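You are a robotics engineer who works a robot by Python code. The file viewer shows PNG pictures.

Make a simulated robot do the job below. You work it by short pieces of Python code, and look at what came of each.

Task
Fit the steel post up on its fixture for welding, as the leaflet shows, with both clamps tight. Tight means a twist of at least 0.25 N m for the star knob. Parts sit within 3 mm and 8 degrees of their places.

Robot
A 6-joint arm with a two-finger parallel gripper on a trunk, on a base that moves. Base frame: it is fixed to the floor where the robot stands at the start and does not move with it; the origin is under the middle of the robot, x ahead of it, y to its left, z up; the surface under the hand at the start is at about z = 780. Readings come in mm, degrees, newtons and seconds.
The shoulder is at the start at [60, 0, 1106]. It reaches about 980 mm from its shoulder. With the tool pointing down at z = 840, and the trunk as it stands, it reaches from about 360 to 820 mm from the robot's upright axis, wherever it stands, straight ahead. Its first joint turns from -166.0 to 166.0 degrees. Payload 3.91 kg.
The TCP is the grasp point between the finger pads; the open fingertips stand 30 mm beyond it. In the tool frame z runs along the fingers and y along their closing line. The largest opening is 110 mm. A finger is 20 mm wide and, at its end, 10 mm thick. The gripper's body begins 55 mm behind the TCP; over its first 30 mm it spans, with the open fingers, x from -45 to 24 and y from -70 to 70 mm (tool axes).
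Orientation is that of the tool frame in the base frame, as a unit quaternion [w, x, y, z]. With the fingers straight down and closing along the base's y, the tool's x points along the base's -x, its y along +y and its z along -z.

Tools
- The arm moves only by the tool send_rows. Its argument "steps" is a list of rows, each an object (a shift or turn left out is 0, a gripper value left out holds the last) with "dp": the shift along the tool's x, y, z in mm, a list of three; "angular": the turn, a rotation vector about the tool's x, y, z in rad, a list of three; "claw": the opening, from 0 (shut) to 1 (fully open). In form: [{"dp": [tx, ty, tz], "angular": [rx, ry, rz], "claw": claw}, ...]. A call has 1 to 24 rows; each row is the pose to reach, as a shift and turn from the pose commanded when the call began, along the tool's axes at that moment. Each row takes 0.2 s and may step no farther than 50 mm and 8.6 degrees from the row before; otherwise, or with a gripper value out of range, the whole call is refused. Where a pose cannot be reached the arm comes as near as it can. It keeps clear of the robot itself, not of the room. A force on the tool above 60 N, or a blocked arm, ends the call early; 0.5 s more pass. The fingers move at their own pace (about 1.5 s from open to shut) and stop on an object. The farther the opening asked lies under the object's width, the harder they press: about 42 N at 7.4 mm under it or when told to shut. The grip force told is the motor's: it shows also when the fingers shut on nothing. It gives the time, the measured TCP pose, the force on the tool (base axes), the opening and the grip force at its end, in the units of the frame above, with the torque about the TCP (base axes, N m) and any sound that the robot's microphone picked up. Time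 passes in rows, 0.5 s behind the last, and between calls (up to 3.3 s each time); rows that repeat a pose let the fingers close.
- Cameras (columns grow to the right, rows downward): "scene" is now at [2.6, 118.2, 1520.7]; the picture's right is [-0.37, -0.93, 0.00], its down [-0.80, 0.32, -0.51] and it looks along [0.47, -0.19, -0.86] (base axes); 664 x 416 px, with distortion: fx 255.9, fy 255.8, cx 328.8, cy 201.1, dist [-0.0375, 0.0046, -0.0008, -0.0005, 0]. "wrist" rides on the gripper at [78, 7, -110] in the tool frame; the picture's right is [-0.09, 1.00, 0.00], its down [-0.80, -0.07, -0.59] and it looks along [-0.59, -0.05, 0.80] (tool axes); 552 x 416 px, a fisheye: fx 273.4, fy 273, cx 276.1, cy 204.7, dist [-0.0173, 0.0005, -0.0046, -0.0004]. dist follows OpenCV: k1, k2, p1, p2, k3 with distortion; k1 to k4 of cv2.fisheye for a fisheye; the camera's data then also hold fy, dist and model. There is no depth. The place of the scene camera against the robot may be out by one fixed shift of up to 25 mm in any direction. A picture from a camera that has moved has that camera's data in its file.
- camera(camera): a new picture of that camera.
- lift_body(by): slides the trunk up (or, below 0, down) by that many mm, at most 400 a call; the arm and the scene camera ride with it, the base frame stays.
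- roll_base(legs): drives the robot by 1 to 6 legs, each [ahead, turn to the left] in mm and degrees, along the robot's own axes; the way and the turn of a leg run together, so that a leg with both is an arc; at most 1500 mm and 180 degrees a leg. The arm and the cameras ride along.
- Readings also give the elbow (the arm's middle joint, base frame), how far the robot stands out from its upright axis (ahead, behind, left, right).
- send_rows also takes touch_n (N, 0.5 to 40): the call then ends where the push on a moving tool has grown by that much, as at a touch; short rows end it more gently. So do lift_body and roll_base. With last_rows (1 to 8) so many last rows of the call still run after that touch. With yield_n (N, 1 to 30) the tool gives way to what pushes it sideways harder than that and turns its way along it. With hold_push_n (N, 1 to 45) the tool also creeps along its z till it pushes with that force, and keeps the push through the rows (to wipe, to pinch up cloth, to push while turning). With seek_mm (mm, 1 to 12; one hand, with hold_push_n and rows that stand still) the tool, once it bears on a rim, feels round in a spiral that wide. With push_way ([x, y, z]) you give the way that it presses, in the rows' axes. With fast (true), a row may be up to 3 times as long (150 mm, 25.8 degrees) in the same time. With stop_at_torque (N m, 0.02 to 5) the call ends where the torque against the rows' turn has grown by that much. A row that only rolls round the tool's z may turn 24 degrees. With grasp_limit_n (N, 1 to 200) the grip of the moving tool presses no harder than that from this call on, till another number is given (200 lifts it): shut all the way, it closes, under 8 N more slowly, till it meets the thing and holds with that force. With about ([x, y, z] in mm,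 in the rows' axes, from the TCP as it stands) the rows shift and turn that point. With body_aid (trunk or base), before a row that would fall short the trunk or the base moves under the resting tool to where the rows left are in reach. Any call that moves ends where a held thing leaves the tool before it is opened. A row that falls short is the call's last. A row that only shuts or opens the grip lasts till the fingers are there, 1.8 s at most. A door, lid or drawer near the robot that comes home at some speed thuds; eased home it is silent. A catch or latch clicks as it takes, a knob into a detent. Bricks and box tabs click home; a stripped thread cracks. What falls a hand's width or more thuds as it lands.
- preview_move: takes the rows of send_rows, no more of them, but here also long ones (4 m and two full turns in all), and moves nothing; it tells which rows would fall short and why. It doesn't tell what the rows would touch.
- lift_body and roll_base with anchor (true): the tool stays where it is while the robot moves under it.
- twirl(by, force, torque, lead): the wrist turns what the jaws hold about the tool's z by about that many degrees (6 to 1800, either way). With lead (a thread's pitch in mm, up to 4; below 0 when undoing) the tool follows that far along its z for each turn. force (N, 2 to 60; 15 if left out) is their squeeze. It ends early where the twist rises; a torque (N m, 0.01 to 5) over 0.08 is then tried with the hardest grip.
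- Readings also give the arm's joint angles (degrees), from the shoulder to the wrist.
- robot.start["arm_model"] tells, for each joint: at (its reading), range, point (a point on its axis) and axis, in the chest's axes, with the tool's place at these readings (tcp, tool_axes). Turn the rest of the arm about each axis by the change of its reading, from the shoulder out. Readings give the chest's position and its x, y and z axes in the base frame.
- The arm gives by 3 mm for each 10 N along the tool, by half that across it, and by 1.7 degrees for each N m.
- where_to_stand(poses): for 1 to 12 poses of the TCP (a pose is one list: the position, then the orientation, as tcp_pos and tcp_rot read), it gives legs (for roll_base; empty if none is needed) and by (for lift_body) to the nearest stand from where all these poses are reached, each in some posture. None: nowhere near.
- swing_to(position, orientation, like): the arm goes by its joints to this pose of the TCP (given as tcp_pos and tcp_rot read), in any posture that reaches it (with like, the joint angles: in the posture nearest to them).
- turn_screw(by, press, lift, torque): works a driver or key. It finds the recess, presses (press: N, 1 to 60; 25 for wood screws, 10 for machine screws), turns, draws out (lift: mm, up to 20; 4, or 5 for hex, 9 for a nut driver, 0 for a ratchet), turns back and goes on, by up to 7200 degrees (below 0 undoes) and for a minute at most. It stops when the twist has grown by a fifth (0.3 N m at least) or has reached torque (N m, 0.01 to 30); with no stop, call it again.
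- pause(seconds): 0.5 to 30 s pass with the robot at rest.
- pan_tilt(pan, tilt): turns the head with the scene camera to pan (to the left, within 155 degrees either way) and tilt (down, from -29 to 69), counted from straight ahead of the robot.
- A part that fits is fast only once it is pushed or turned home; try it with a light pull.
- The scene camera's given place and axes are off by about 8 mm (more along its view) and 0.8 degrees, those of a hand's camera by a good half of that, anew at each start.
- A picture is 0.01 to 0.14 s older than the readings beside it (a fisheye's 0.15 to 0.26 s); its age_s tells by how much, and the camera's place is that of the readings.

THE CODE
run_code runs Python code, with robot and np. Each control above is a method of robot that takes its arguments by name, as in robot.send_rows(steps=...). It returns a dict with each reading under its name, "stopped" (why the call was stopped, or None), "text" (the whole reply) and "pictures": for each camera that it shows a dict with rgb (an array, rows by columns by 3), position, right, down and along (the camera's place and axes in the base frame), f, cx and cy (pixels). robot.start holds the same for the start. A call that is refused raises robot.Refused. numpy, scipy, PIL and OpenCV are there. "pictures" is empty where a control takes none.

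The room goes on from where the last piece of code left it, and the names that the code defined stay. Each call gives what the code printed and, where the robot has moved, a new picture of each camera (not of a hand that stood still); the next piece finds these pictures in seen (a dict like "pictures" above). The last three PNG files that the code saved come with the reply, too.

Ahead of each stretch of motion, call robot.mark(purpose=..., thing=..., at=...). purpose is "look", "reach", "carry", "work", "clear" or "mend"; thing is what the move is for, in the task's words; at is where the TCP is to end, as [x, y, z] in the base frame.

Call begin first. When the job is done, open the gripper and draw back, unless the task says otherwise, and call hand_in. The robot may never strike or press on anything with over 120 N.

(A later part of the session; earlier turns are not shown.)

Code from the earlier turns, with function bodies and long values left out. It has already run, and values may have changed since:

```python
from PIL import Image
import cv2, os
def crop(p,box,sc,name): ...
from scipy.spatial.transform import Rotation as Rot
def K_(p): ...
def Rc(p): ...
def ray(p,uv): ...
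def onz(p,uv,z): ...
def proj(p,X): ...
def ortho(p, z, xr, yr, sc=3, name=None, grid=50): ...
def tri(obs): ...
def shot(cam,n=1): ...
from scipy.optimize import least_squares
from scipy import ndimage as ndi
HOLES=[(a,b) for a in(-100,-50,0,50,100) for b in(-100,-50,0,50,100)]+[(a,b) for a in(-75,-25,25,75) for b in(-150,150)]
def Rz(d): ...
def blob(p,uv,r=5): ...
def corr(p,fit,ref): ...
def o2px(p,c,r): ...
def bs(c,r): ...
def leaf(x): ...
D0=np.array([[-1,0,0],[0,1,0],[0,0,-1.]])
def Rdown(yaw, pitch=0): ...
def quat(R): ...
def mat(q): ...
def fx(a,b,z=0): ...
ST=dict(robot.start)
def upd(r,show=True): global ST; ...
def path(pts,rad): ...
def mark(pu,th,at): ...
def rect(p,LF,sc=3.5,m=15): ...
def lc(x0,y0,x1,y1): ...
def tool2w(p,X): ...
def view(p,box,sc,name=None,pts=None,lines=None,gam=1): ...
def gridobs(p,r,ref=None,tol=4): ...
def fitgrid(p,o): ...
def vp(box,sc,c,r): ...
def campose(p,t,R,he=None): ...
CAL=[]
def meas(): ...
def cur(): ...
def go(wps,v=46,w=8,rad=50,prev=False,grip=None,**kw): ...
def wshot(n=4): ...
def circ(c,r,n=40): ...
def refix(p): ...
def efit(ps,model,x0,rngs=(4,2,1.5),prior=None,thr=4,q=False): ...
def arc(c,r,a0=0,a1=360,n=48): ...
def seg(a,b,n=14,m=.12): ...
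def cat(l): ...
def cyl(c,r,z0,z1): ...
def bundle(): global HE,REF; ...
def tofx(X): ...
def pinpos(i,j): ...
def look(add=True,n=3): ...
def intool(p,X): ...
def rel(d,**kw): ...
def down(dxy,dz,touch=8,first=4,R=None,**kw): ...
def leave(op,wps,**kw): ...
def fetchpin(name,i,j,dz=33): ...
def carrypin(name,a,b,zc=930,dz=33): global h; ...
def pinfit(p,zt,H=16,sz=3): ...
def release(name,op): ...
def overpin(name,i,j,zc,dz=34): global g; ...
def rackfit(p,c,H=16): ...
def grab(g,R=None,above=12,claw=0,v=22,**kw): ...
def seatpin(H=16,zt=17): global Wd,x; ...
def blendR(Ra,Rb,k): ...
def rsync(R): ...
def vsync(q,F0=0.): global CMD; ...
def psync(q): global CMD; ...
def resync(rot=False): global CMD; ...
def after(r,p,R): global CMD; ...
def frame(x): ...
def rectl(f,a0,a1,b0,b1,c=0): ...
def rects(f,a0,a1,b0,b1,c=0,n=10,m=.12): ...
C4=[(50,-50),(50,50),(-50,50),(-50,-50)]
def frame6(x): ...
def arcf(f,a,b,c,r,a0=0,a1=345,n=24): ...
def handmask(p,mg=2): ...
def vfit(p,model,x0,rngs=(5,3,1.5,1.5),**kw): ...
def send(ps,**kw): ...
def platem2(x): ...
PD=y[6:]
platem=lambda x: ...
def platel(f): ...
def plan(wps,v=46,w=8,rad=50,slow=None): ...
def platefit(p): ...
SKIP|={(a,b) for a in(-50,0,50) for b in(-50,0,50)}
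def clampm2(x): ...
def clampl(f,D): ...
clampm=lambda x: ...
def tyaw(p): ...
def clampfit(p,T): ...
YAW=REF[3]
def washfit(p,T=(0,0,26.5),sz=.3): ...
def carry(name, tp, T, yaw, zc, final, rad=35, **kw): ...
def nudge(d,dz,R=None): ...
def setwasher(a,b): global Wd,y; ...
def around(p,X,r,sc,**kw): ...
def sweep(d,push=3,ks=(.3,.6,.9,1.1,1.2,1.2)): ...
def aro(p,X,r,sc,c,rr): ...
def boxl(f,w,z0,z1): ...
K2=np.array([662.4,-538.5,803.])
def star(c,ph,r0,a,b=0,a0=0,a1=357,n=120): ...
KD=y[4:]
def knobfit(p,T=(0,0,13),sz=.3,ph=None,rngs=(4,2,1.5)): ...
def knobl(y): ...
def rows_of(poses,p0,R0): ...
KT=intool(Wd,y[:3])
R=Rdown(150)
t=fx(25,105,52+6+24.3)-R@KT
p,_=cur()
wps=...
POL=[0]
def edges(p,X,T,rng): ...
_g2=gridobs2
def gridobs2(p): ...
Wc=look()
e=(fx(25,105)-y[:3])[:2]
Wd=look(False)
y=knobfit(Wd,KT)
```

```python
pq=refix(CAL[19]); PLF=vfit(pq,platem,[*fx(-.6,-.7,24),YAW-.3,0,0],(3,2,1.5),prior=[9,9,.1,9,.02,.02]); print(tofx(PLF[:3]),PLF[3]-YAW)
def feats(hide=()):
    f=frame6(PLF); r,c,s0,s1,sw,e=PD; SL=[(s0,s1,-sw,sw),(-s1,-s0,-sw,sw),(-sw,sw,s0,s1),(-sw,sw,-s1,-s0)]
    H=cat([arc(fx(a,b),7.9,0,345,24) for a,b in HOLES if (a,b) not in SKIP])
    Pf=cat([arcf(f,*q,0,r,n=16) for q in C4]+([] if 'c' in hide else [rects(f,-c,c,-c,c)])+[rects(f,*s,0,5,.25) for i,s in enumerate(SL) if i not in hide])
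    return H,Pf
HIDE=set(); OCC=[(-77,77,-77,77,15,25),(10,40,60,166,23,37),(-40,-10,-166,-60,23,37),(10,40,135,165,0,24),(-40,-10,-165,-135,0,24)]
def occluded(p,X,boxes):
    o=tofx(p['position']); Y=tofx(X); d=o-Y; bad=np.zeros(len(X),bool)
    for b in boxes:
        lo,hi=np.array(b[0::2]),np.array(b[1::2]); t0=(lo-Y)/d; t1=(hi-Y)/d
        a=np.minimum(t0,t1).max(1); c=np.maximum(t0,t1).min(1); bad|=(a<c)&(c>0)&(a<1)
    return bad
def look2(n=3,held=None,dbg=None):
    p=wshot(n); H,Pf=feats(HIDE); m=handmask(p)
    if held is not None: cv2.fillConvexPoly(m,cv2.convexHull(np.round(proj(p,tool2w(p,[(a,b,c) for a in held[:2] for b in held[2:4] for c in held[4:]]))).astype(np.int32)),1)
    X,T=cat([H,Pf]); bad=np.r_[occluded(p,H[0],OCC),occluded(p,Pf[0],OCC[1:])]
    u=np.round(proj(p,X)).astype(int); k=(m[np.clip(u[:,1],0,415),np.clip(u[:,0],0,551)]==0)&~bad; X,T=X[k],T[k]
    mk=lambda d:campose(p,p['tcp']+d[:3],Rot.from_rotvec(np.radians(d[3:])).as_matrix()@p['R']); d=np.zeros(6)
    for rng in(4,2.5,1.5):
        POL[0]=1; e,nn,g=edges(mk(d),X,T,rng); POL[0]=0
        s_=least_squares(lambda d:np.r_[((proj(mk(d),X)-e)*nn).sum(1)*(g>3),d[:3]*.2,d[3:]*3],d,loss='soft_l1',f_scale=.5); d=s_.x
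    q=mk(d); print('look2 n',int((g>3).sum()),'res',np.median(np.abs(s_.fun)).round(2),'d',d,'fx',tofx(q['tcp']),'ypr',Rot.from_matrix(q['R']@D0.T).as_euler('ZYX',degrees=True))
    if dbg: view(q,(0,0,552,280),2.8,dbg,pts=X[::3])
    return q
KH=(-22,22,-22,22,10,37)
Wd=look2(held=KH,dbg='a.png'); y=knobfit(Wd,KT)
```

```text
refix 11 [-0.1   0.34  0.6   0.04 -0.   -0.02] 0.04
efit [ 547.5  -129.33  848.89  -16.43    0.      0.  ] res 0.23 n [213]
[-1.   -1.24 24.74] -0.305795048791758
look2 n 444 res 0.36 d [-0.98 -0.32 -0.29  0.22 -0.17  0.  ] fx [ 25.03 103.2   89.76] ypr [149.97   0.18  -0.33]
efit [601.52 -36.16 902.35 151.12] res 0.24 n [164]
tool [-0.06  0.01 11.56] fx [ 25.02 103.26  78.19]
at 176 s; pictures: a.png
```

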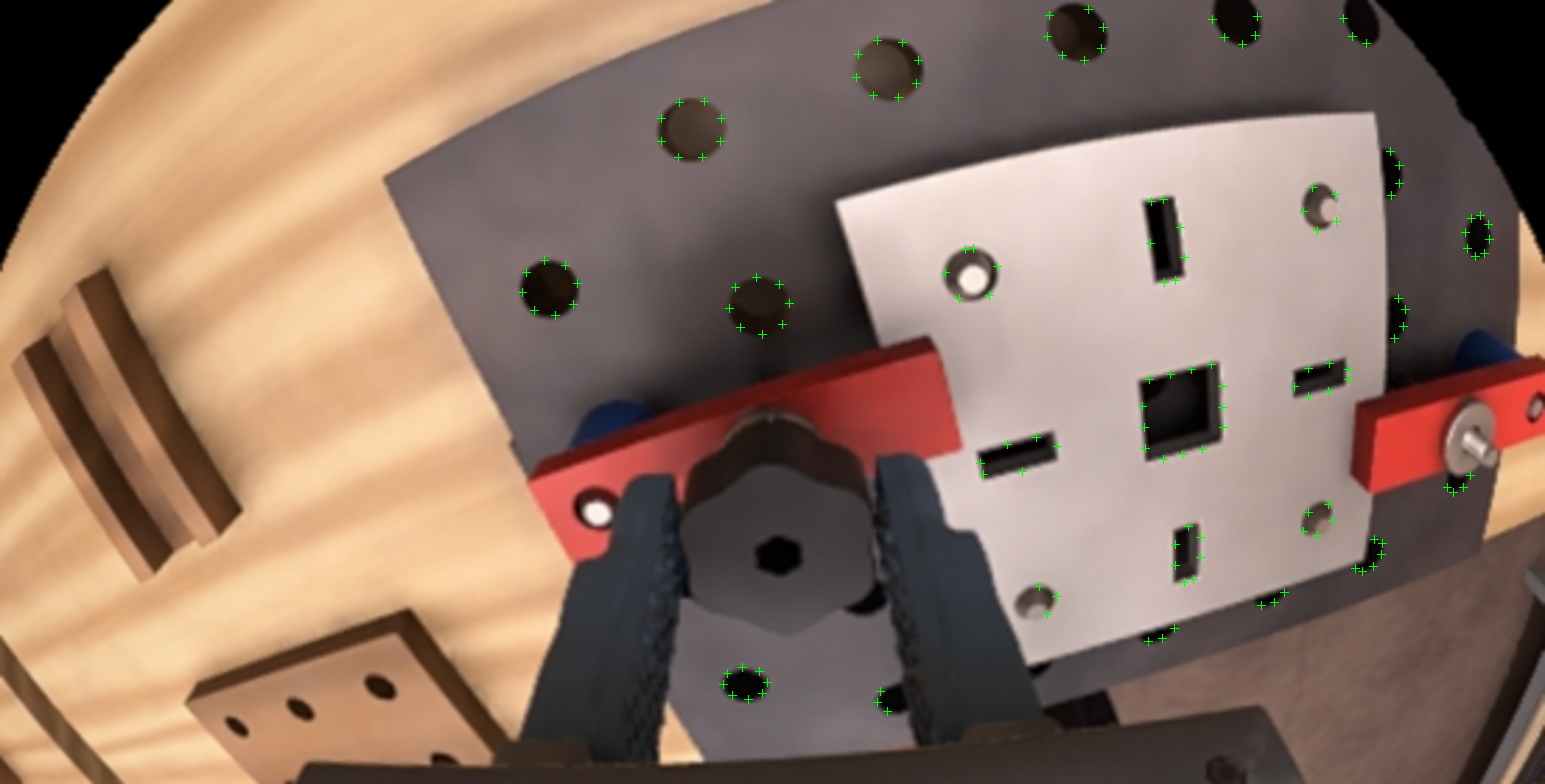

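```python
res=[]
for i in range(17,len(CAL)):
    CAL[i]['obs']=gridobs2(refix(CAL[i])); pq=refix(CAL[i])
    def m(x):
        global PLF
        PLF=np.array([*fx(x[0],x[1],24),YAW+x[2],0,0]); return feats()[1]
    POL[0]=1; x=vfit(pq,m,[-.6,-.7,-.3],(3,2,1.5)); POL[0]=0; res.append(x)
x=np.median(res,0); m(x); print(x)
Wd=look2(held=KH); y=knobfit(Wd,KT)
```

```text
refix 10 [-0.17 -0.32  0.62  0.04 -0.06 -0.07] 0.05
refix 11 [-0.12 -0.31  0.66  0.05 -0.05 -0.07] 0.04
efit [-0.46 -0.58 -0.29] res 0.24 n [46]
refix 10 [-0.16 -0.16  0.09  0.06  0.03  0.05] 0.04
refix 11 [-0.16 -0.2   0.11  0.06  0.03  0.04] 0.04
efit [-0.32 -0.73 -0.26] res 0.14 n [45]
refix 11 [-0.1   0.34  0.6   0.04 -0.   -0.02] 0.04
refix 12 [-0.08  0.34  0.57  0.04  0.01 -0.01] 0.04
efit [-0.62 -0.69 -0.31] res 0.22 n [149]
refix 7 [ 0.62 -0.31  1.93 -0.13 -0.06  0.01] 0.04
refix 9 [ 0.69 -0.33  1.95 -0.14  0.    0.  ] 0.07
efit [-0.56 -0.35 -0.32] res 0.13 n [178]
refix 7 [-1.03 -0.44  0.6   0.07  0.11 -0.09] 0.08
refix 7 [-1.04 -0.45  0.61  0.07  0.1  -0.09] 0.08
efit [-0.36 -0.63 -0.27] res 0.22 n [176]
[-0.46 -0.63 -0.29]
look2 n 443 res 0.14 d [-0.4   0.19 -1.49  0.03  0.09  0.03] fx [ 25.44 103.86  88.55] ypr [150.     0.04  -0.04]
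efit [602.01 -35.69 901.14 150.99] res 0.23 n [164]
tool [-0.1   0.04 11.56] fx [ 25.35 103.85  76.99]
at 176 s; pictures: none, as the robot has not moved
```

```python
KT=np.array([-.1,0,11.6]); mark('work','left star knob',fx(25,105,77))
psync(Wd); sweep(fx(25,105)-y[:3],2.5,ks=(.3,.6,.9,1,1,1))
Wd=look2(held=KH); y=knobfit(Wd,KT)
```

```text
t 177.6 pos [601.6, -34.8, 913.2] ypr [149.98   0.25   0.05] F [2.2, -1.5, 1.5] M [-0.04, -0.06, -0.01] w 38.8 g 42.2 stop None
    ['mean force: [2.27, -1.14, 1.01]', "joints allow a turn about the tool's z of: [320.0, -20.0]"]
look2 n 439 res 0.13 d [ 0.48  0.   -0.79  0.01  0.16  0.02] fx [ 25.17 104.73  88.26] ypr [149.98   0.11   0.08]
efit [602.02 -34.83 900.88 151.32] res 0.23 n [155]
tool [-0.06  0.05 11.53] fx [ 25.12 104.68  76.73]
at 178 s; pictures: scene, wrist
```

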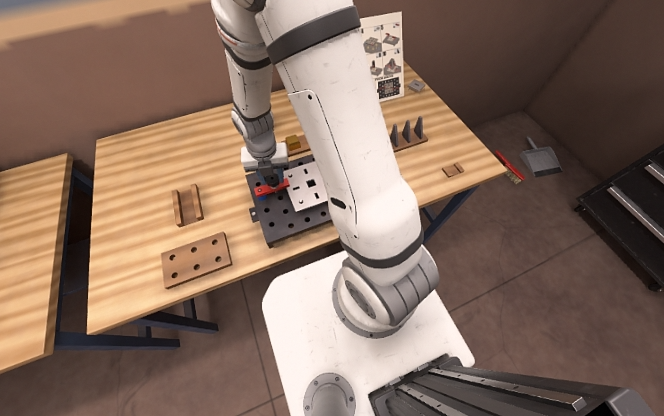

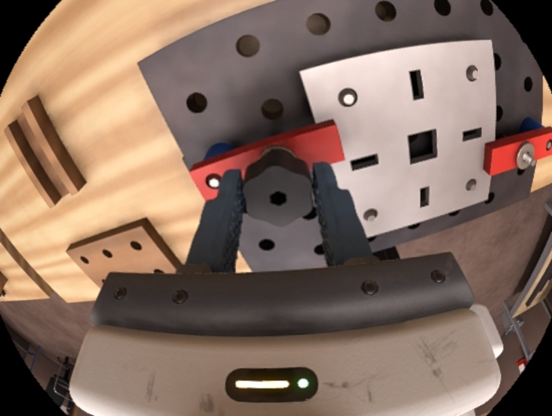

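```python
def rollrows(deg,dz=0,claw=None,step=23.5):
    p,R=cur(); n=int(np.ceil(abs(deg)/step))
    return [(p+R@[0,0,dz*k/n],R@Rz(deg*k/n),claw) for k in range(1,n+1)]
psync(Wd)
send(rollrows(305),hold_push_n=5,stop_at_torque=.2)
Wd=look2(held=KH); y=knobfit(Wd,KT)
```

```text
t 181.1 pos [601.7, -34.5, 907.0] ypr [-154.71    0.09    0.14] F [4.7, 3.0, 3.4] M [0.0, 0.15, 0.05] w 38.8 g 42.1 stop None
    ["joints allow a turn about the tool's z of: [20.0, -320.0]"]
look2 n 308 res 0.13 d [ 1.17  0.39 -0.81 -0.05  0.08  1.07] fx [ 25.74 105.61  82.04] ypr [-153.71   -0.05    0.03]
efit [ 602.43  -34.3   893.54 -152.96] res 0.16 n [166]
tool [-0.47 -0.04 12.65] fx [ 25.37 105.31  69.39]
at 181 s; pictures: scene, wrist
```

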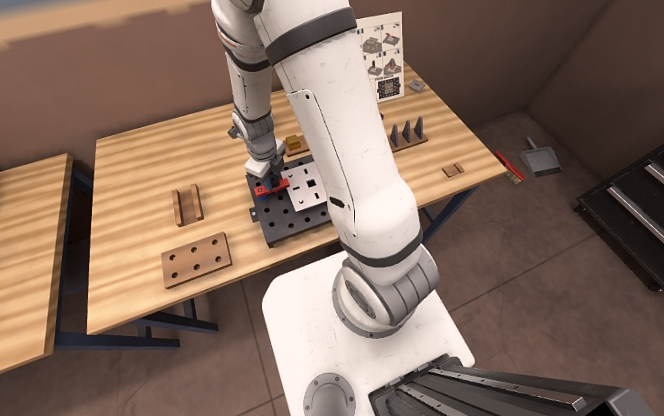

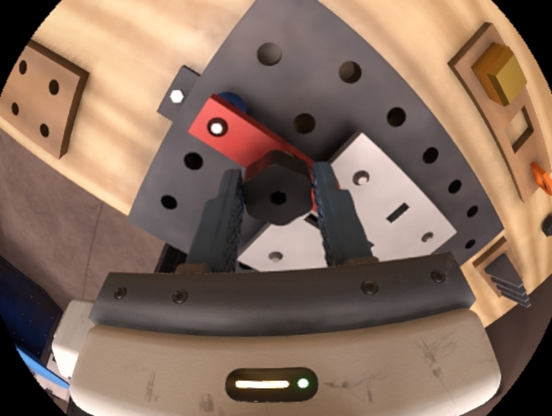

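```python
Wd=look2(held=KH); y=knobfit(Wd,KT)
r=upd(robot.twirl(by=1800,force=15,torque=.45,lead=1.25)); resync(True); print(r['text'])
```

```text
look2 n 309 res 0.14 d [ 1.17  0.41 -0.79 -0.04  0.08  1.07] fx [ 25.74 105.63  82.06] ypr [-153.71   -0.04    0.04]
efit [ 602.39  -34.29  893.52 -153.02] res 0.16 n [167]
tool [-0.51 -0.04 12.7 ] fx [ 25.33 105.3   69.36]
t 253.5 pos [601.7, -34.0, 901.4] ypr [1.38 0.92 0.01] F [0.4, 0.2, 0.4] M [-0.02, 0.01, 0.01] w 59.9 g 0.0 stop the twist at the wrist rose to the torque asked for
    ['mean force: [-0.18, 0.31, 0.35]', 'fingers rolled: 1277.0', 'strokes: 11', 'stopped: the twist at the wrist rose to the torque asked for']
time_s: 253.5
tcp_pos: [601.7, -34.0, 901.4]
tcp_rot: [-0.008, -0.012, 1.0, 0.0]
force: [0.4, 0.2, 0.4]
mean force: [-0.18, 0.31, 0.35]
moment: [-0.02, 0.01, 0.01]
width: 59.9
grasp_force: 0.0
joint angles: [-15.8, 30.2, 0.0, 127.2, 0.0, 23.5, -2.4]
elbow: [426.9, -30.7, 1432.6]
trunk travel left (down, up): [-531.0, 79.0]
robot x, y, heading: [136.9, -9.4, -16.7]
stands out: [510.0, 260.0, 263.0, 263.0]
chest position: [137.3, -10.5, 1106.1]
chest axes: [[0.9576, -0.2881, -0.0001], [0.2881, 0.9576, 0.0], [0.0001, 0.0, 1.0]]
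head pan, tilt: [-21.9, 59.6]
fingers rolled: 1277.0
strokes: 11
stopped: the twist at the wrist rose to the torque asked for
at 254 s; pictures: scene, wrist
```

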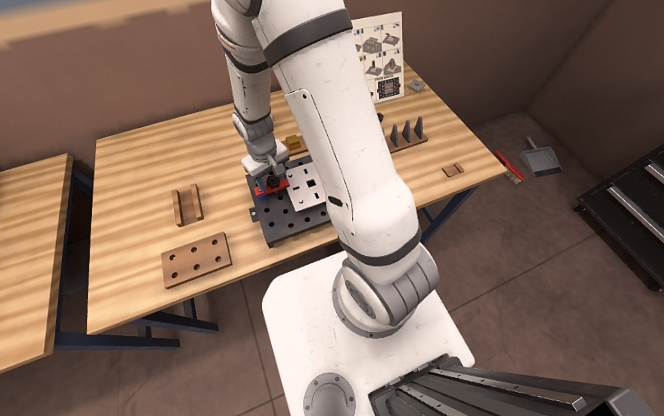

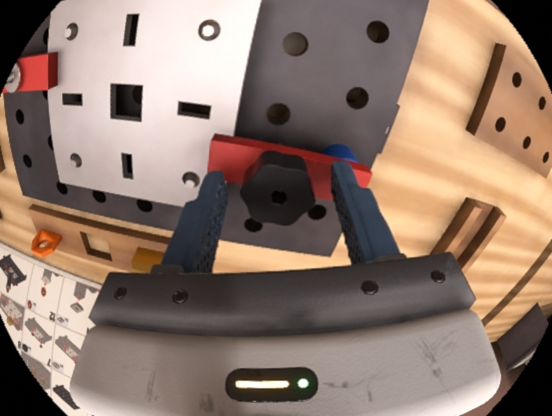

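```python
Wd=look2(held=KH)
def knobseat(p,a,b):
    yw=tyaw(p); best=None
    for ph in range(0,60,10):
        m=lambda x:cat([star(fx(a,b,x[0]),x[1],*KD[:3],yw-80,yw+80,80),star(fx(a,b,x[0]),x[1],KD[3],.25,n=60),star(fx(a,b,x[0]-KD[4]),x[1],*KD[:3],yw+135,yw+225,50)])
        x=vfit(p,m,[65,ph],(4,2,1.5),thr=2,q=True); X,T=m(x); e,n,g=edges(p,X,T,1.5); sc=((np.abs(((proj(p,X)-e)*n).sum(1))<.6)&(g>2)).mean()
        if best is None or sc>best[0]: best=(sc,x)
    print(best); return np.r_[fx(a,b,best[1][0]),best[1][1]]
y=knobseat(Wd,25,105)
view(Wd,(180,110,390,260),6,'a.png',lines=knobl(y),gam=.6);
```

```text
look2 n 389 res 0.13 d [ 0.47 -0.43 -0.82 -0.05 -0.1  -0.09] fx [ 25.16 105.11  76.43] ypr [ 1.36  0.8  -0.02]
(np.float64(0.6736842105263158), array([64.47, 15.32]))
at 254 s; pictures: a.png
```

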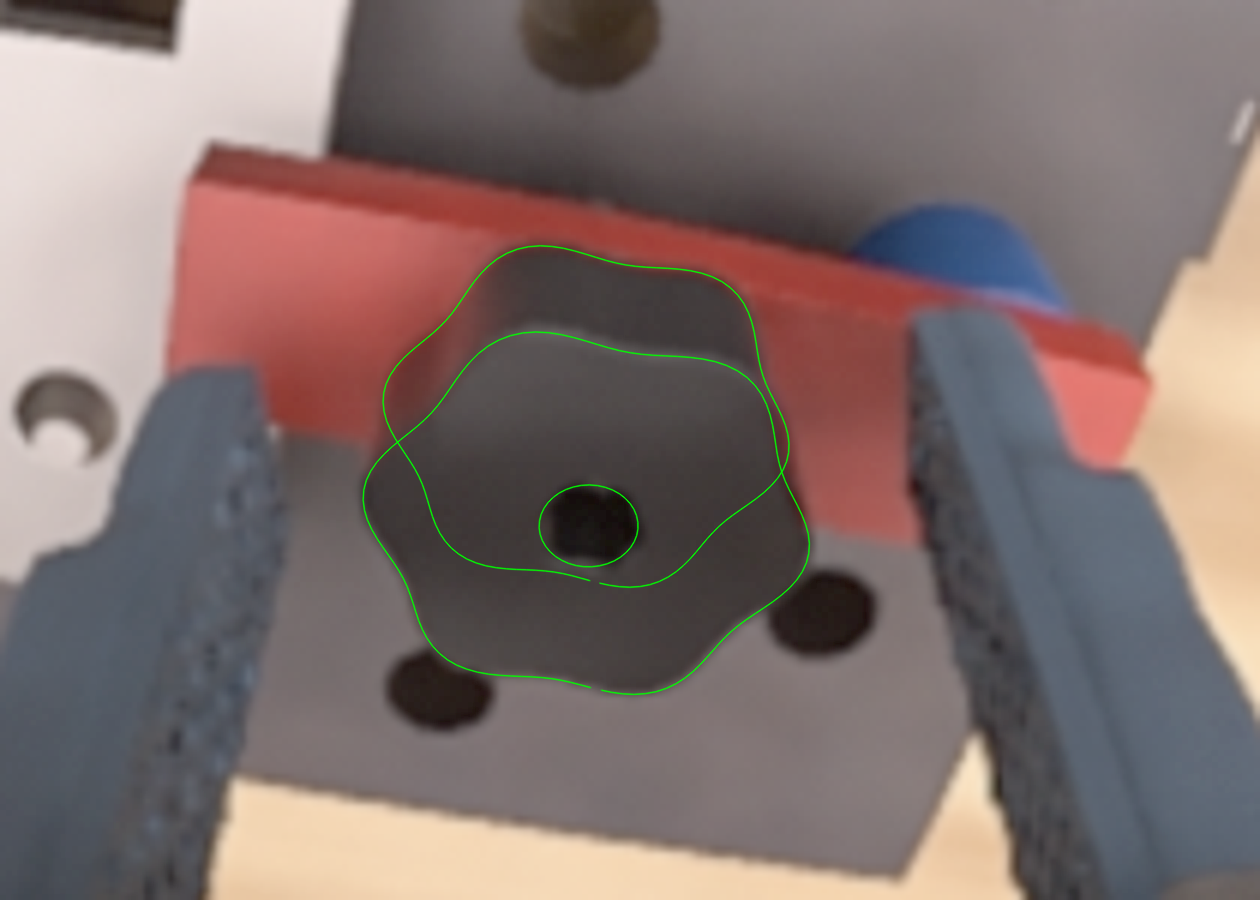

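```python
OCC.append((4,46,84,126,40,66))
CMD=[Wd['tcp'].copy(),Wd['R'].copy(),1]
g=K2+[0,0,13]; mark('reach','right star knob',g); p,R=cur()
go([([p[0],p[1],960],None,60),([g[0],g[1],945],Rdown(0),54),([g[0],g[1],848],None,54)],rad=35)
```

```text
t 257.5 pos [660.7, -536.5, 848.0] ypr [ 0.11 -0.    0.11] F [-0.8, 0.3, -0.6] M [0.02, -0.01, -0.01] w 53.9 g 0.0 stop None
    ["joints allow a turn about the tool's z of: [220.0, -120.0]"]
    meas-cmd [-1.7  2.   0. ] [0.11 0.   0.11]
at 258 s; pictures: scene, wrist
```

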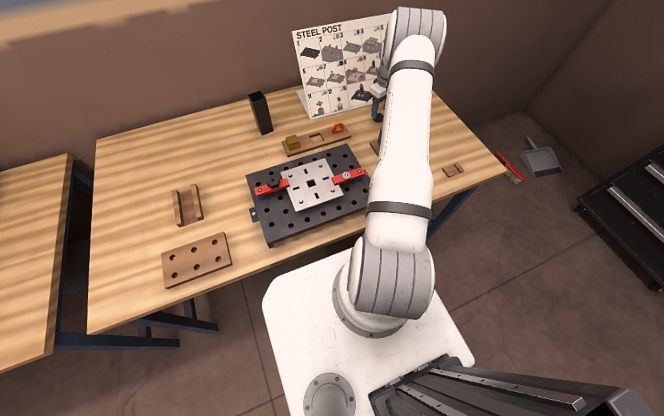

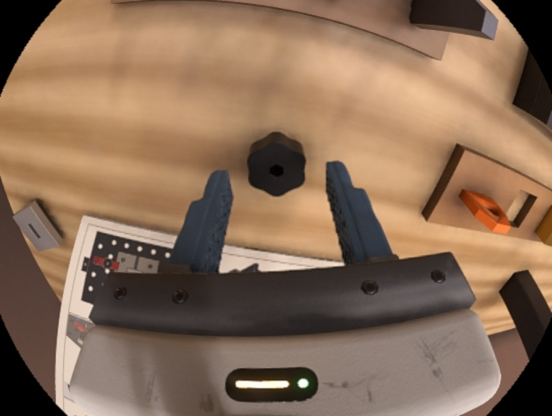

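```python
Wc=wshot(4); WG=Wc
def knobfind(p,c):
    yw=tyaw(p); best=None
    for ph in range(0,60,10):
        m=lambda x:cat([star(x[:3],x[3],*KD[:3],yw-95,yw+95,80),star(x[:3],x[3],KD[3],.25,n=60),star(x[:3]-[0,0,KD[4]],x[3],*KD[:3],yw+135,yw+225,50)])
        x=vfit(p,m,[*c,ph],(6,4,2,1.5),thr=2,q=True,prior=[9,9,1,30]); X,T=m(x); e,n,g=edges(p,X,T,1.5); sc=((np.abs(((proj(p,X)-e)*n).sum(1))<.6)&(g>2)).mean()
        if best is None or sc>best[0]: best=(sc,x)
    print(best,intool(p,best[1][:3])); return best[1]
y=knobfind(Wc,K2)
view(Wc,(210,105,350,225),6,'a.png',lines=knobl(y),gam=.6);
```

```text
(np.float64(0.968421052631579), array([ 662.71, -537.41,  803.51,   -4.26])) [-2.01 -0.95 44.49]
at 258 s; pictures: a.png
```

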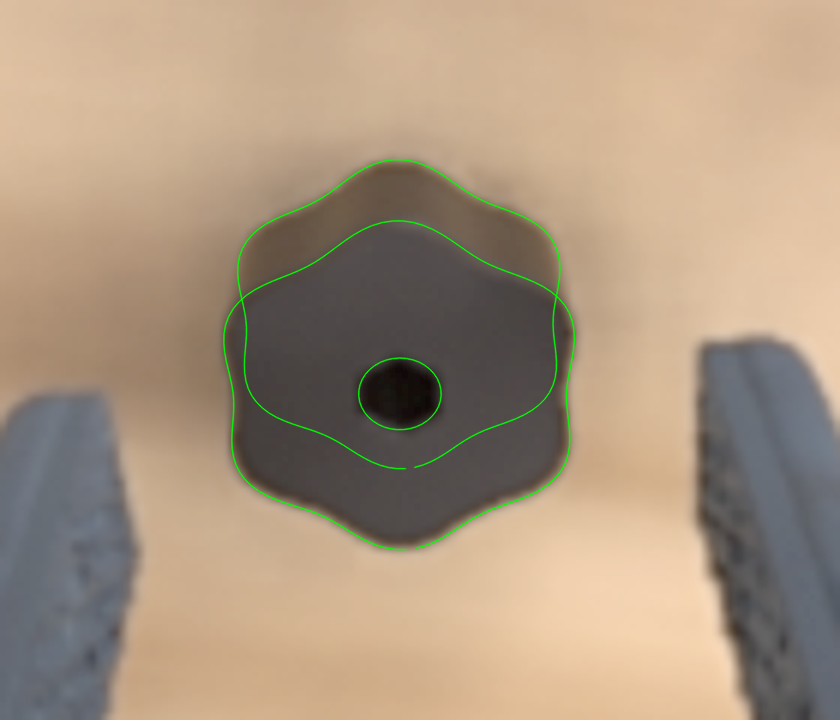

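```python
psync(Wc); down((y[:3]-Wc['tcp'])*.9,32,touch=5,first=8,R=Rdown(y[3])); assert not ST['stopped']
Wd=wshot(2); y=knobfit(Wd,(0,0,12.5),sz=3,rngs=(6,3,1.5)); T=intool(Wd,y[:3]); p,R=cur()
assert np.abs(T[:2]).max()<4
p1=p+R@[T[0],T[1],0] if abs(T[0])>.9 else p
send(([(p1,R,None)] if abs(T[0])>.9 else [])+[(p1,R,0)]); assert 37<ST['width']<41
Wd=wshot(3); y=knobfit(Wd,(0,0,12.5),sz=3); KT=intool(Wd,y[:3])
R=Rdown(120); t=fx(-25,-105,52+6+25)-R@KT; p,_=cur()
mark('carry','right star knob',t-[0,0,8])
go([(p+[0,0,50],),([p[0],p[1],955],Rdown(10)),([t[0],t[1],955],R),(t,)],rad=35,w=16,fast=True)
```

```text
t 259.5 pos [663.5, -539.7, 816.4] ypr [-4.13  0.    0.11] F [0.0, 0.1, 0.1] M [0.03, -0.03, -0.02] w 53.9 g 0.1 stop None
    ["joints allow a turn about the tool's z of: [210.0, -130.0]"]
    meas-cmd [ 0.99 -2.38  0.4 ] [ 0.11 -0.    0.13]
efit [ 662.93 -539.08  803.59   -4.47] res 0.12 n [190]
tool [ 0.62  0.55 12.82] fx [ 223.7  -362.81  -20.57]
t 260.3 pos [662.4, -539.4, 816.7] ypr [-4.13  0.12  0.11] F [0.7, 1.0, -0.5] M [0.03, -0.01, 0.02] w 38.9 g 41.8 stop None
    ['mean force: [0.01, 0.13, 0.14]', "joints allow a turn about the tool's z of: [210.0, -130.0]"]
    meas-cmd [-0.8  -0.41  0.42] [0.09 0.11 0.1 ]
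efit [ 661.86 -539.37  804.96   -4.69] res 0.13 n [172]
tool [ 0.53 -0.03 11.74] fx [ 222.75 -363.39  -19.2 ]
t 263.9 pos [495.4, -221.3, 919.1] ypr [119.59   0.12   0.2 ] F [-0.9, -0.1, -0.4] M [-0.04, 0.03, -0.01] w 38.9 g 42.1 stop None
    ["joints allow a turn about the tool's z of: [320.0, -20.0]"]
    meas-cmd [0.06 0.59 0.2 ] [-0.2   0.11 -0.41]
at 264 s; pictures: scene, wrist
```

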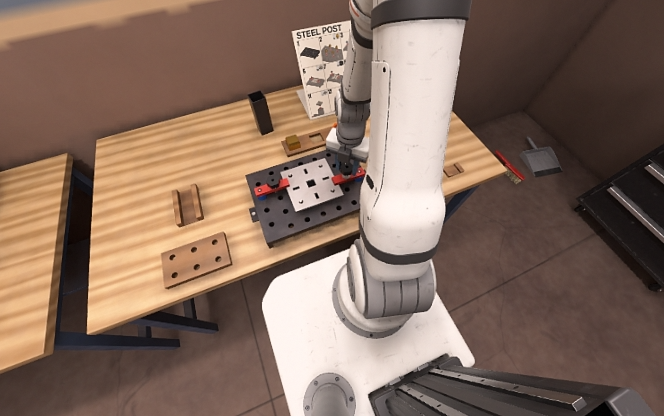

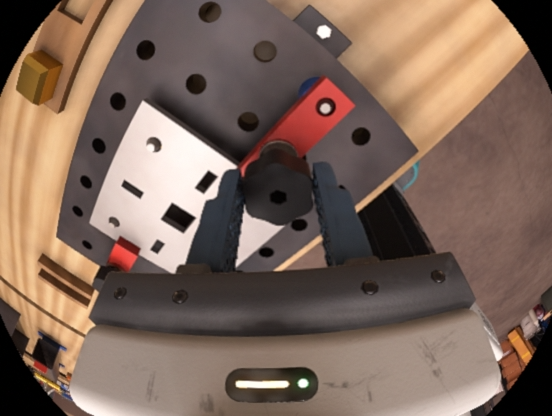

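```python
Wc=look2(held=KH); y=knobfit(Wc,KT); print(ST['joint angles'])
view(Wc,(200,110,360,240),6,'a.png',lines=knobl(y)+[circ(fx(-25,-105,40),13),circ(fx(-25,-105,52),3)],gam=.6);
```

```text
look2 n 403 res 0.14 d [ 0.48 -0.7   0.53  0.12  0.17  0.04] fx [ -24.86 -104.61   95.47] ypr [119.62  -0.12   0.26]
efit [ 496.08 -222.7   908.22  119.52] res 0.14 n [163]
tool [ 0.73  0.11 11.41] fx [ -24.46 -105.22   84.06]
[15.8, 23.5, 0.0, 136.2, -0.7, 20.3, -151.5]
at 264 s; pictures: a.png
```

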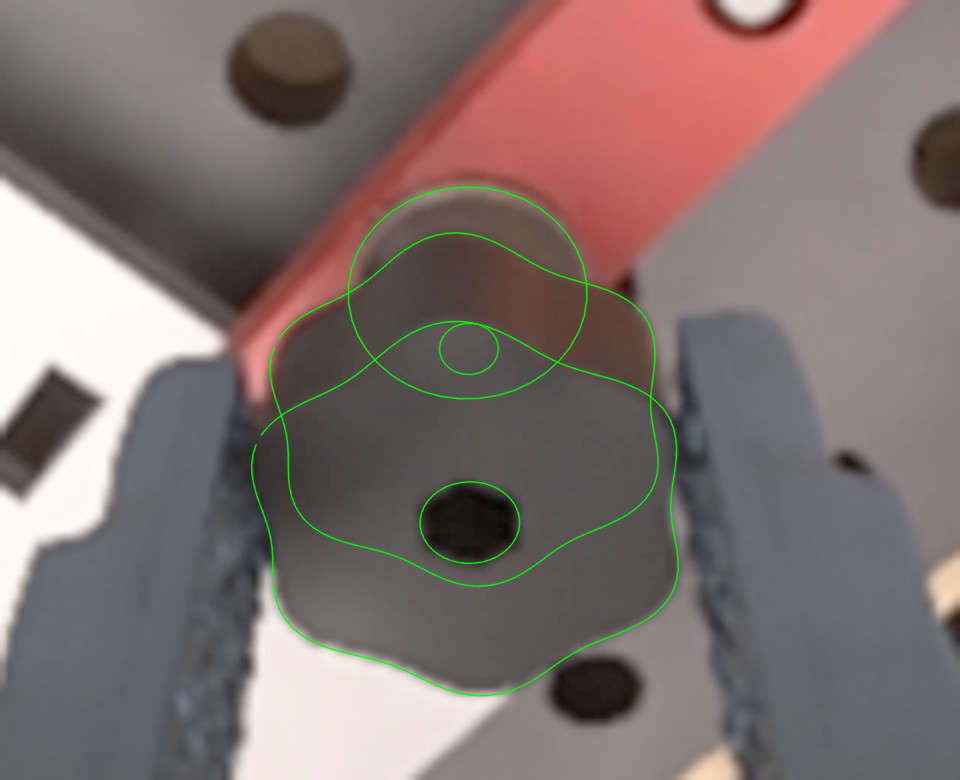

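```python
KT=np.array([.5,0,11.8])
psync(Wc); down((fx(-25,-105)-y[:3])*.6,16,touch=4,first=2)
Wd=look2(held=KH); y=knobfit(Wd,KT)
```

```text
t 265.2 pos [496.9, -221.3, 910.5] ypr [119.59   0.17   0.3 ] F [-2.8, -3.2, -0.3] M [-0.1, 0.18, 0.01] w 38.9 g 41.7 stop stopped in row 4: the force on the tool changed by as much as was asked; the commanded pose now lies on the row's line, as far along as the tool got
    ["joints allow a turn about the tool's z of: [320.0, -20.0]", "stopped in row 4: the force on the tool changed by as much as was asked; the commanded pose now lies on the row's line, as far along as the tool got"]
look2 n 400 res 0.13 d [-1.17 -1.05 -3.93  0.25  0.06  0.04] fx [ -24.9  -104.99   82.42] ypr [119.6   -0.13   0.26]
efit [ 495.94 -223.11  894.76  118.96] res 0.22 n [168]
tool [ 0.79  0.14 11.81] fx [ -24.49 -105.65   70.6 ]
at 265 s; pictures: scene, wrist
```

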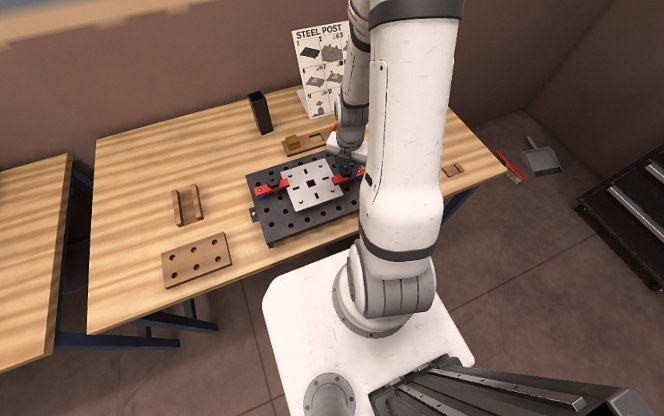

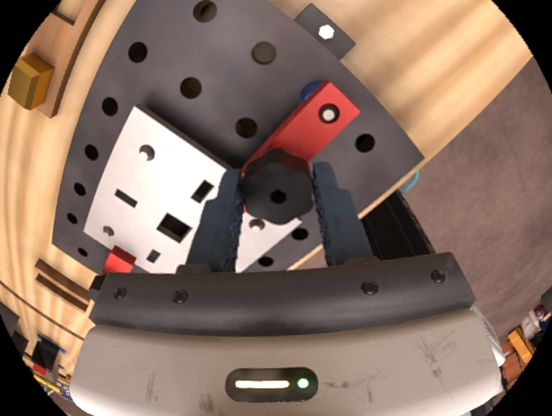

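```python
Wd=look2(held=KH); y=knobfit(Wd,KT); assert tofx(y[:3])[2]<76
psync(Wd); mark('work','right star knob',fx(-25,-105,77))
ps=rollrows(305); sh=np.r_[np.array(ST['force'][:2])*.15,0]
send([(p+sh,R,c) for p,R,c in ps],hold_push_n=5,stop_at_torque=.2)
```

```text
look2 n 401 res 0.13 d [-1.17 -1.06 -3.94  0.26  0.06  0.04] fx [ -24.9  -105.     82.41] ypr [119.6   -0.14   0.26]
efit [ 495.92 -223.11  894.73  119.01] res 0.2 n [167]
tool [ 0.78  0.14 11.83] fx [ -24.5  -105.66   70.57]
t 268.7 pos [494.4, -222.3, 907.1] ypr [174.73  -0.11   0.12] F [-2.0, -2.5, 7.1] M [-0.01, 0.0, 0.01] w 38.9 g 42.2 stop None
    ["joints allow a turn about the tool's z of: [20.0, -320.0]"]
at 269 s; pictures: scene, wrist
```

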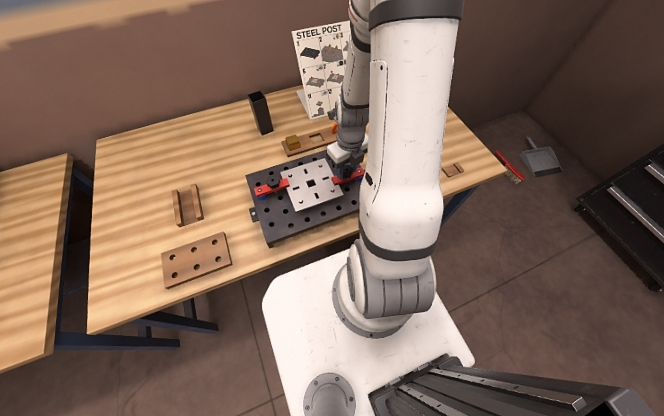

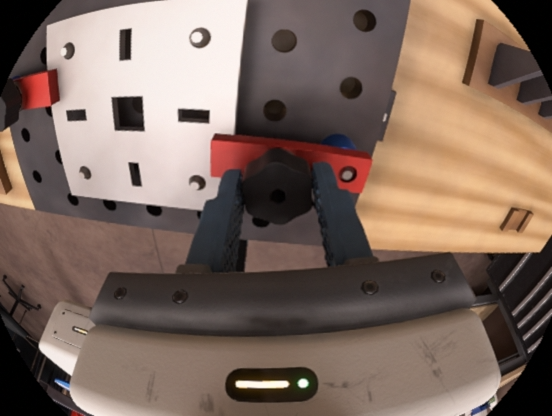

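```python
Wd=look2(held=KH); y=knobfit(Wd,KT)
```

```text
look2 n 390 res 0.13 d [ 0.98 -0.11 -1.24  0.02 -0.05  1.42] fx [ -25.22 -105.14   81.71] ypr [176.15  -0.07  -0.04]
efit [ 496.43 -222.38  893.99  175.71] res 0.22 n [169]
tool [ 1.05 -0.1  11.87] fx [ -24.22 -104.82   69.84]
at 269 s; pictures: none, as the robot has not moved
```

```python
CMD=[np.r_[fx(-25,-105)[:2],906.0],CMD[1],1]
for i in range(3):
    p,R=cur(); send([(p,R,49)]+rollrows(-312,0,49)+[(p,R@Rz(-312),49),(p,R@Rz(-312),0)],grasp_limit_n=20)
    assert 37<ST['width']<41 and not ST['stopped']
    send(rollrows(312,1.08),stop_at_torque=.2)
    if ST['stopped']: break
Wd=look2(held=KH); y=knobseat(Wd,-25,-105)
```

```text
t 274.1 pos [495.7, -222.3, 903.4] ypr [126.77  -0.26   0.26] F [-2.5, 2.0, 0.9] M [-0.06, -0.03, -0.03] w 38.0 g 20.2 stop None
    ['mean force: [-0.83, 0.04, -0.3]', "joints allow a turn about the tool's z of: [330.0, -10.0]"]
    meas-cmd [ 0.07  0.04 -2.6 ] [0.16 0.24 0.04]
t 277.3 pos [493.9, -222.0, 901.9] ypr [174.73   0.01   0.23] F [-2.3, -1.7, 0.4] M [-0.03, 0.02, 0.05] w 37.9 g 20.1 stop None
    ["joints allow a turn about the tool's z of: [20.0, -320.0]"]
    meas-cmd [-1.73  0.34 -3.02] [-0.12 -0.11  0.  ]
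t 282.3 pos [495.6, -221.7, 903.2] ypr [126.66  -0.05   0.15] F [-2.2, -2.4, 0.3] M [0.01, -0.01, -0.02] w 38.9 g 20.3 stop None
    ['mean force: [-0.84, -1.09, 0.18]', "joints allow a turn about the tool's z of: [330.0, -10.0]"]
    meas-cmd [1.18 0.4  0.39] [ 0.09  0.06 -0.06]
t 285.6 pos [494.4, -222.8, 902.8] ypr [174.5    0.01   0.11] F [-2.2, -3.5, -0.3] M [-0.03, 0.01, 0.01] w 38.9 g 21.1 stop None
    ["joints allow a turn about the tool's z of: [20.0, -320.0]"]
    meas-cmd [-0.02 -0.7   1.07] [ 0.02 -0.09 -0.23]
t 290.5 pos [494.7, -221.8, 902.1] ypr [127.02   0.15   0.05] F [-0.3, -0.7, 1.2] M [0.01, -0.01, 0.03] w 38.7 g 20.1 stop None
    ['mean force: [-0.12, -0.04, 0.14]', "joints allow a turn about the tool's z of: [330.0, -10.0]"]
    meas-cmd [0.28 0.3  0.37] [-0.01 -0.14  0.3 ]
t 293.9 pos [494.3, -221.7, 902.0] ypr [174.5   -0.34   0.13] F [-6.9, -4.0, 0.3] M [-0.09, 0.0, 0.01] w 38.7 g 20.2 stop None
    ["joints allow a turn about the tool's z of: [20.0, -320.0]"]
    meas-cmd [-0.31  0.19  1.09] [ 0.04  0.29 -0.3 ]
look2 n 378 res 0.14 d [ 0.21 -0.59 -0.74  0.04  0.    0.39] fx [ -26.09 -105.26   77.11] ypr [174.81  -0.39   0.02]
(np.float64(0.7263157894736842), array([65.57, 16.3 ]))
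at 294 s; pictures: scene, wrist
```

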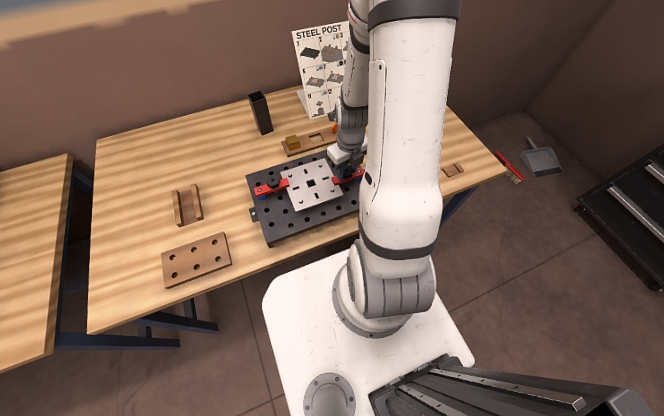

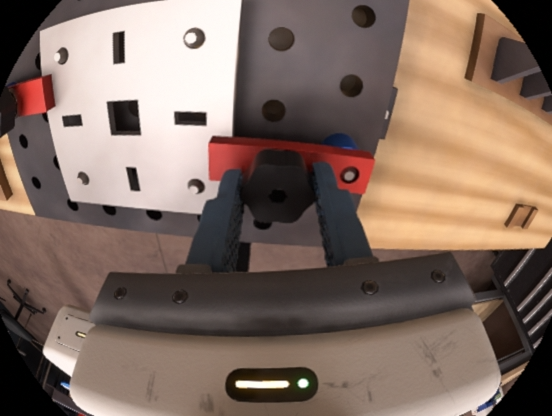

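```python
p,R=cur(); send([(p,R,49)]+rollrows(-240,0,49),grasp_limit_n=200)
r=upd(robot.twirl(by=900,force=15,torque=.45,lead=1.25)); resync(True)
```

```text
t 297.4 pos [496.8, -221.8, 902.4] ypr [55.18 -0.11  0.2 ] F [0.6, 0.5, 0.0] M [0.03, 0.03, 0.0] w 48.6 g 0.1 stop None
    ["joints allow a turn about the tool's z of: [260.0, -80.0]"]
    meas-cmd [2.19 0.09 1.49] [0.35 0.05 0.38]
t 316.7 pos [496.0, -223.4, 899.8] ypr [-48.67   0.1   -0.05] F [0.1, 0.3, -0.6] M [-0.01, -0.04, 0.03] w 58.7 g 0.1 stop the twist at the wrist rose to the torque asked for
    ['mean force: [0.19, 0.11, 0.23]', 'fingers rolled: 280.0', 'strokes: 4', 'stopped: the twist at the wrist rose to the torque asked for']
at 317 s; pictures: scene, wrist
```

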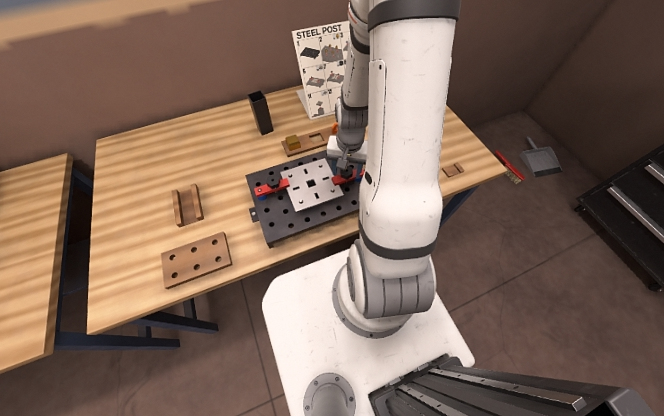

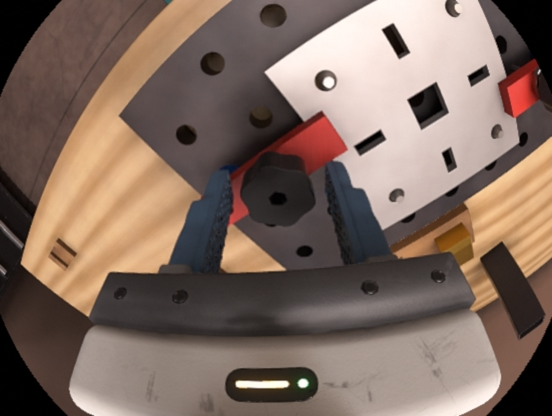

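```python
Wd=look2(held=KH); y=knobseat(Wd,-25,-105); WK=Wd
view(Wd,(180,110,390,260),5,'a.png',lines=knobl(y),gam=.6)
pb=[refix(CAL[i]) for i in(17,18)]
GB=np.array([752,-197,822,-18.]); ls=boxl(frame(GB),19,0,-30)
Image.fromarray(np.hstack([around(p,GB[:3]-[0,0,15],35,11,lines=ls,gam=.7) for p in pb])).save('b.png')
```

```text
look2 n 350 res 0.13 d [-0.42  1.37  0.25 -0.08 -0.08 -0.35] fx [ -25.13 -104.72   75.9 ] ypr [-48.95  -0.05  -0.08]
(np.float64(0.7947368421052632), array([ 64.75, -34.77]))
refix 11 [-0.12 -0.31  0.66  0.05 -0.05 -0.07] 0.04
refix 11 [-0.16 -0.2   0.11  0.06  0.03  0.04] 0.04
at 317 s; pictures: a.png, b.png
```

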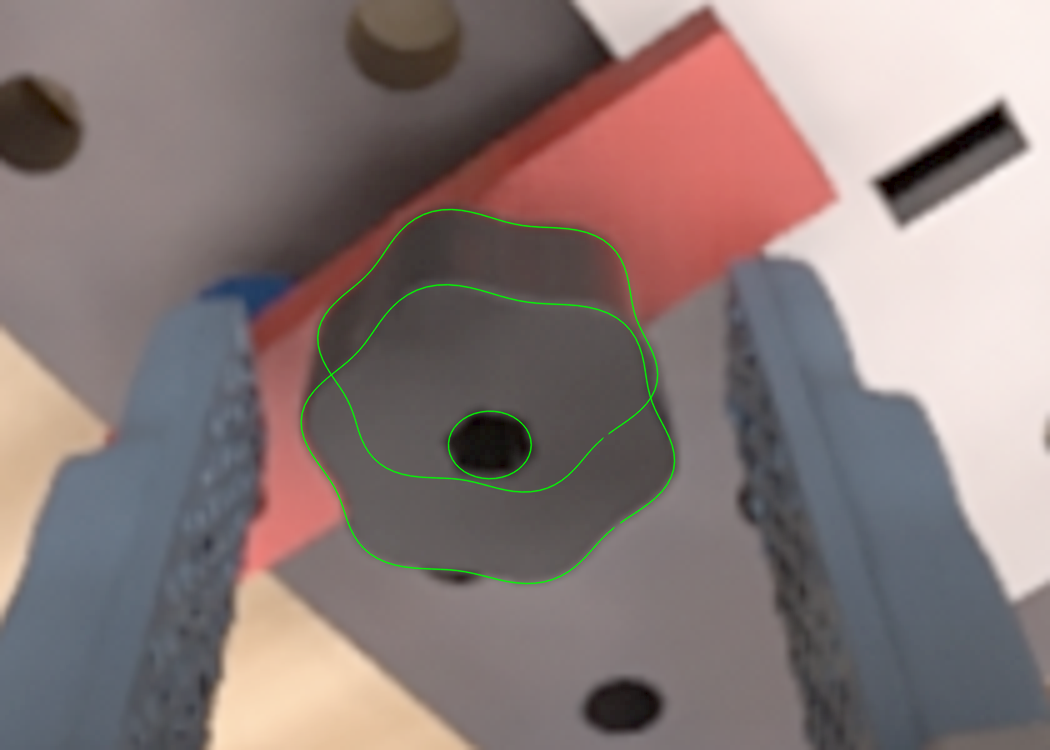

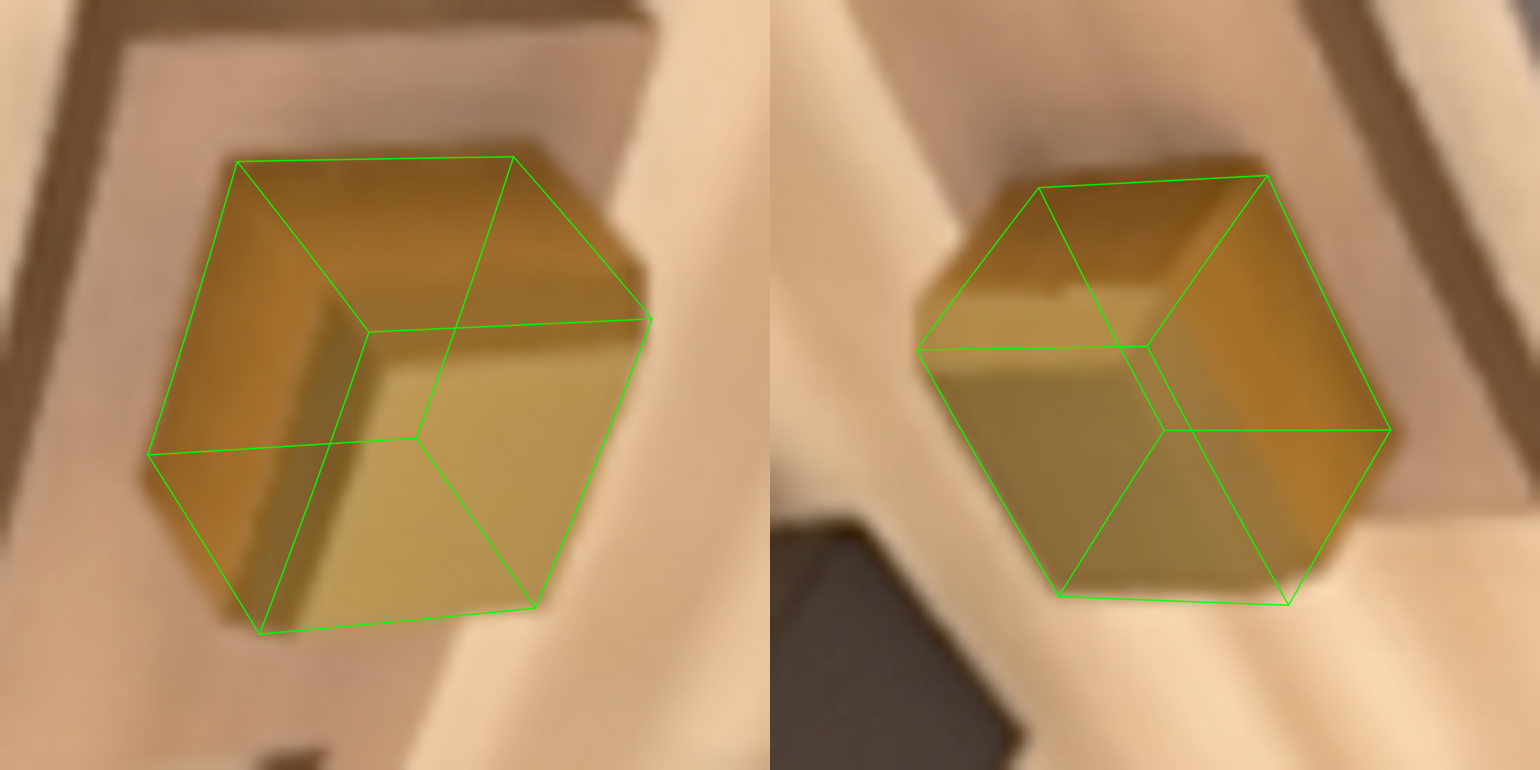

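```python
OCC.append((-46,-4,-126,-84,40,66))
c0=GB[:3]-[0,0,15]
ob=[(pb[0],[((-1,1,0),(228,152)),((1,1,0),(538,138)),((-1,-1,0),(137,475)),((1,1,1),(650,272)),((-1,1,1),(328,292)),((-1,-1,1),(222,618)),((-1,1,2),(386,368)),((1,1,2),(645,342)),((1,-1,2),(540,610)),((-1,-1,2),(290,640))]),
(pb[1],[((1,-1,0),(1012-770,175)),((-1,-1,0),(1262-770,152)),((-1,1,0),(1405-770,430)),((1,-1,1),(912-770,303)),((-1,1,1),(1327-770,575)),((1,-1,2),(925-770,378)),((1,1,2),(1057-770,595)),((-1,1,2),(1272-770,594))])]
def bpt(x,c): return frame(x)(c[0]*(x[4] if c[2]<2 else x[5]),c[1]*(x[4] if c[2]<2 else x[5]),[0,x[6],x[7]][c[2]])
s_=least_squares(lambda x:np.concatenate([proj(p,bpt(x,c))[0]-aro(p,c0,35,11,*u) for p,l in ob for c,u in l]),[752,-197,791,-16,20.5,17,25,32]); print(s_.x,np.abs(s_.fun).max()); GB=s_.x
_plan=plan
def plan(wps,v=46,w=8,rad=50,slow=None):
    ps=_plan(wps,v,w,rad)
    return ps+[ps[-1]] if v>=15 else ps
CMD=[WK['tcp'].copy(),WK['R'].copy(),1]
g=GB[:3]+[0,0,36]; mark('reach','brass block',g); p,R=cur()
go([([p[0],p[1],950],None,58),([g[0],g[1],945],Rdown(GB[3]),58),([g[0],g[1],866],None,58)],rad=35)
```

```text
[ 752.46 -197.64  792.02  -16.39   21.05   17.28   24.37   31.71] 1.0843700721011942
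t 319.7 pos [753.2, -195.3, 865.8] ypr [-15.98  -0.11   0.02] F [-0.5, -0.4, -0.2] M [-0.02, -0.01, 0.0] w 58.7 g 0.0 stop None
    ["joints allow a turn about the tool's z of: [170.0, -170.0]"]
    meas-cmd [ 0.74  2.34 -0.2 ] [-0.02 -0.11  0.4 ]
at 320 s; pictures: scene, wrist
```

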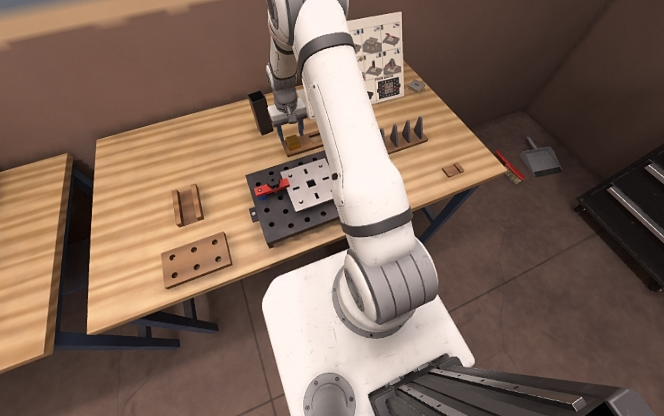

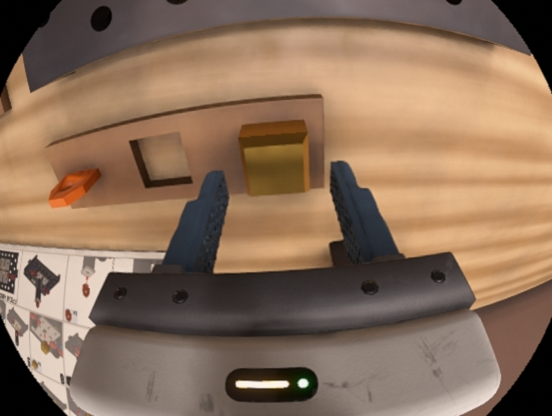

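```python
Wc=wshot(3)
def blockm(x):
    f=frame(x); w,t,h1,h2=GB[4:8]
    return cat([rects(f,-t,t,-t,t,h2,14),seg(f(-w,-w,0),f(-w,w,0),20),seg(f(-w,-w,h1),f(-w,w,h1),14),seg(f(-w,-w,0),f(-w,-w,h1),8),seg(f(-w,w,0),f(-w,w,h1),8),seg(f(-w,-w,h1),f(w,-w,h1),10),seg(f(-w,w,h1),f(w,w,h1),10)])
def blockl(x): f=frame(x); w,t,h1,h2=GB[4:8]; return [rectl(f,-t,t,-t,t,h2)]+boxl(f,w,0,h1)
y=vfit(Wc,blockm,GB[:4],(4,2,1.5),thr=2); print(intool(Wc,y[:3]))
view(Wc,(200,100,360,240),7,'a.png',lines=blockl(y));
```

```text
efit [ 753.41 -196.82  792.77  -16.27] res 0.14 n [126]
[-0.49 -1.4  73.03]
at 320 s; pictures: a.png
```

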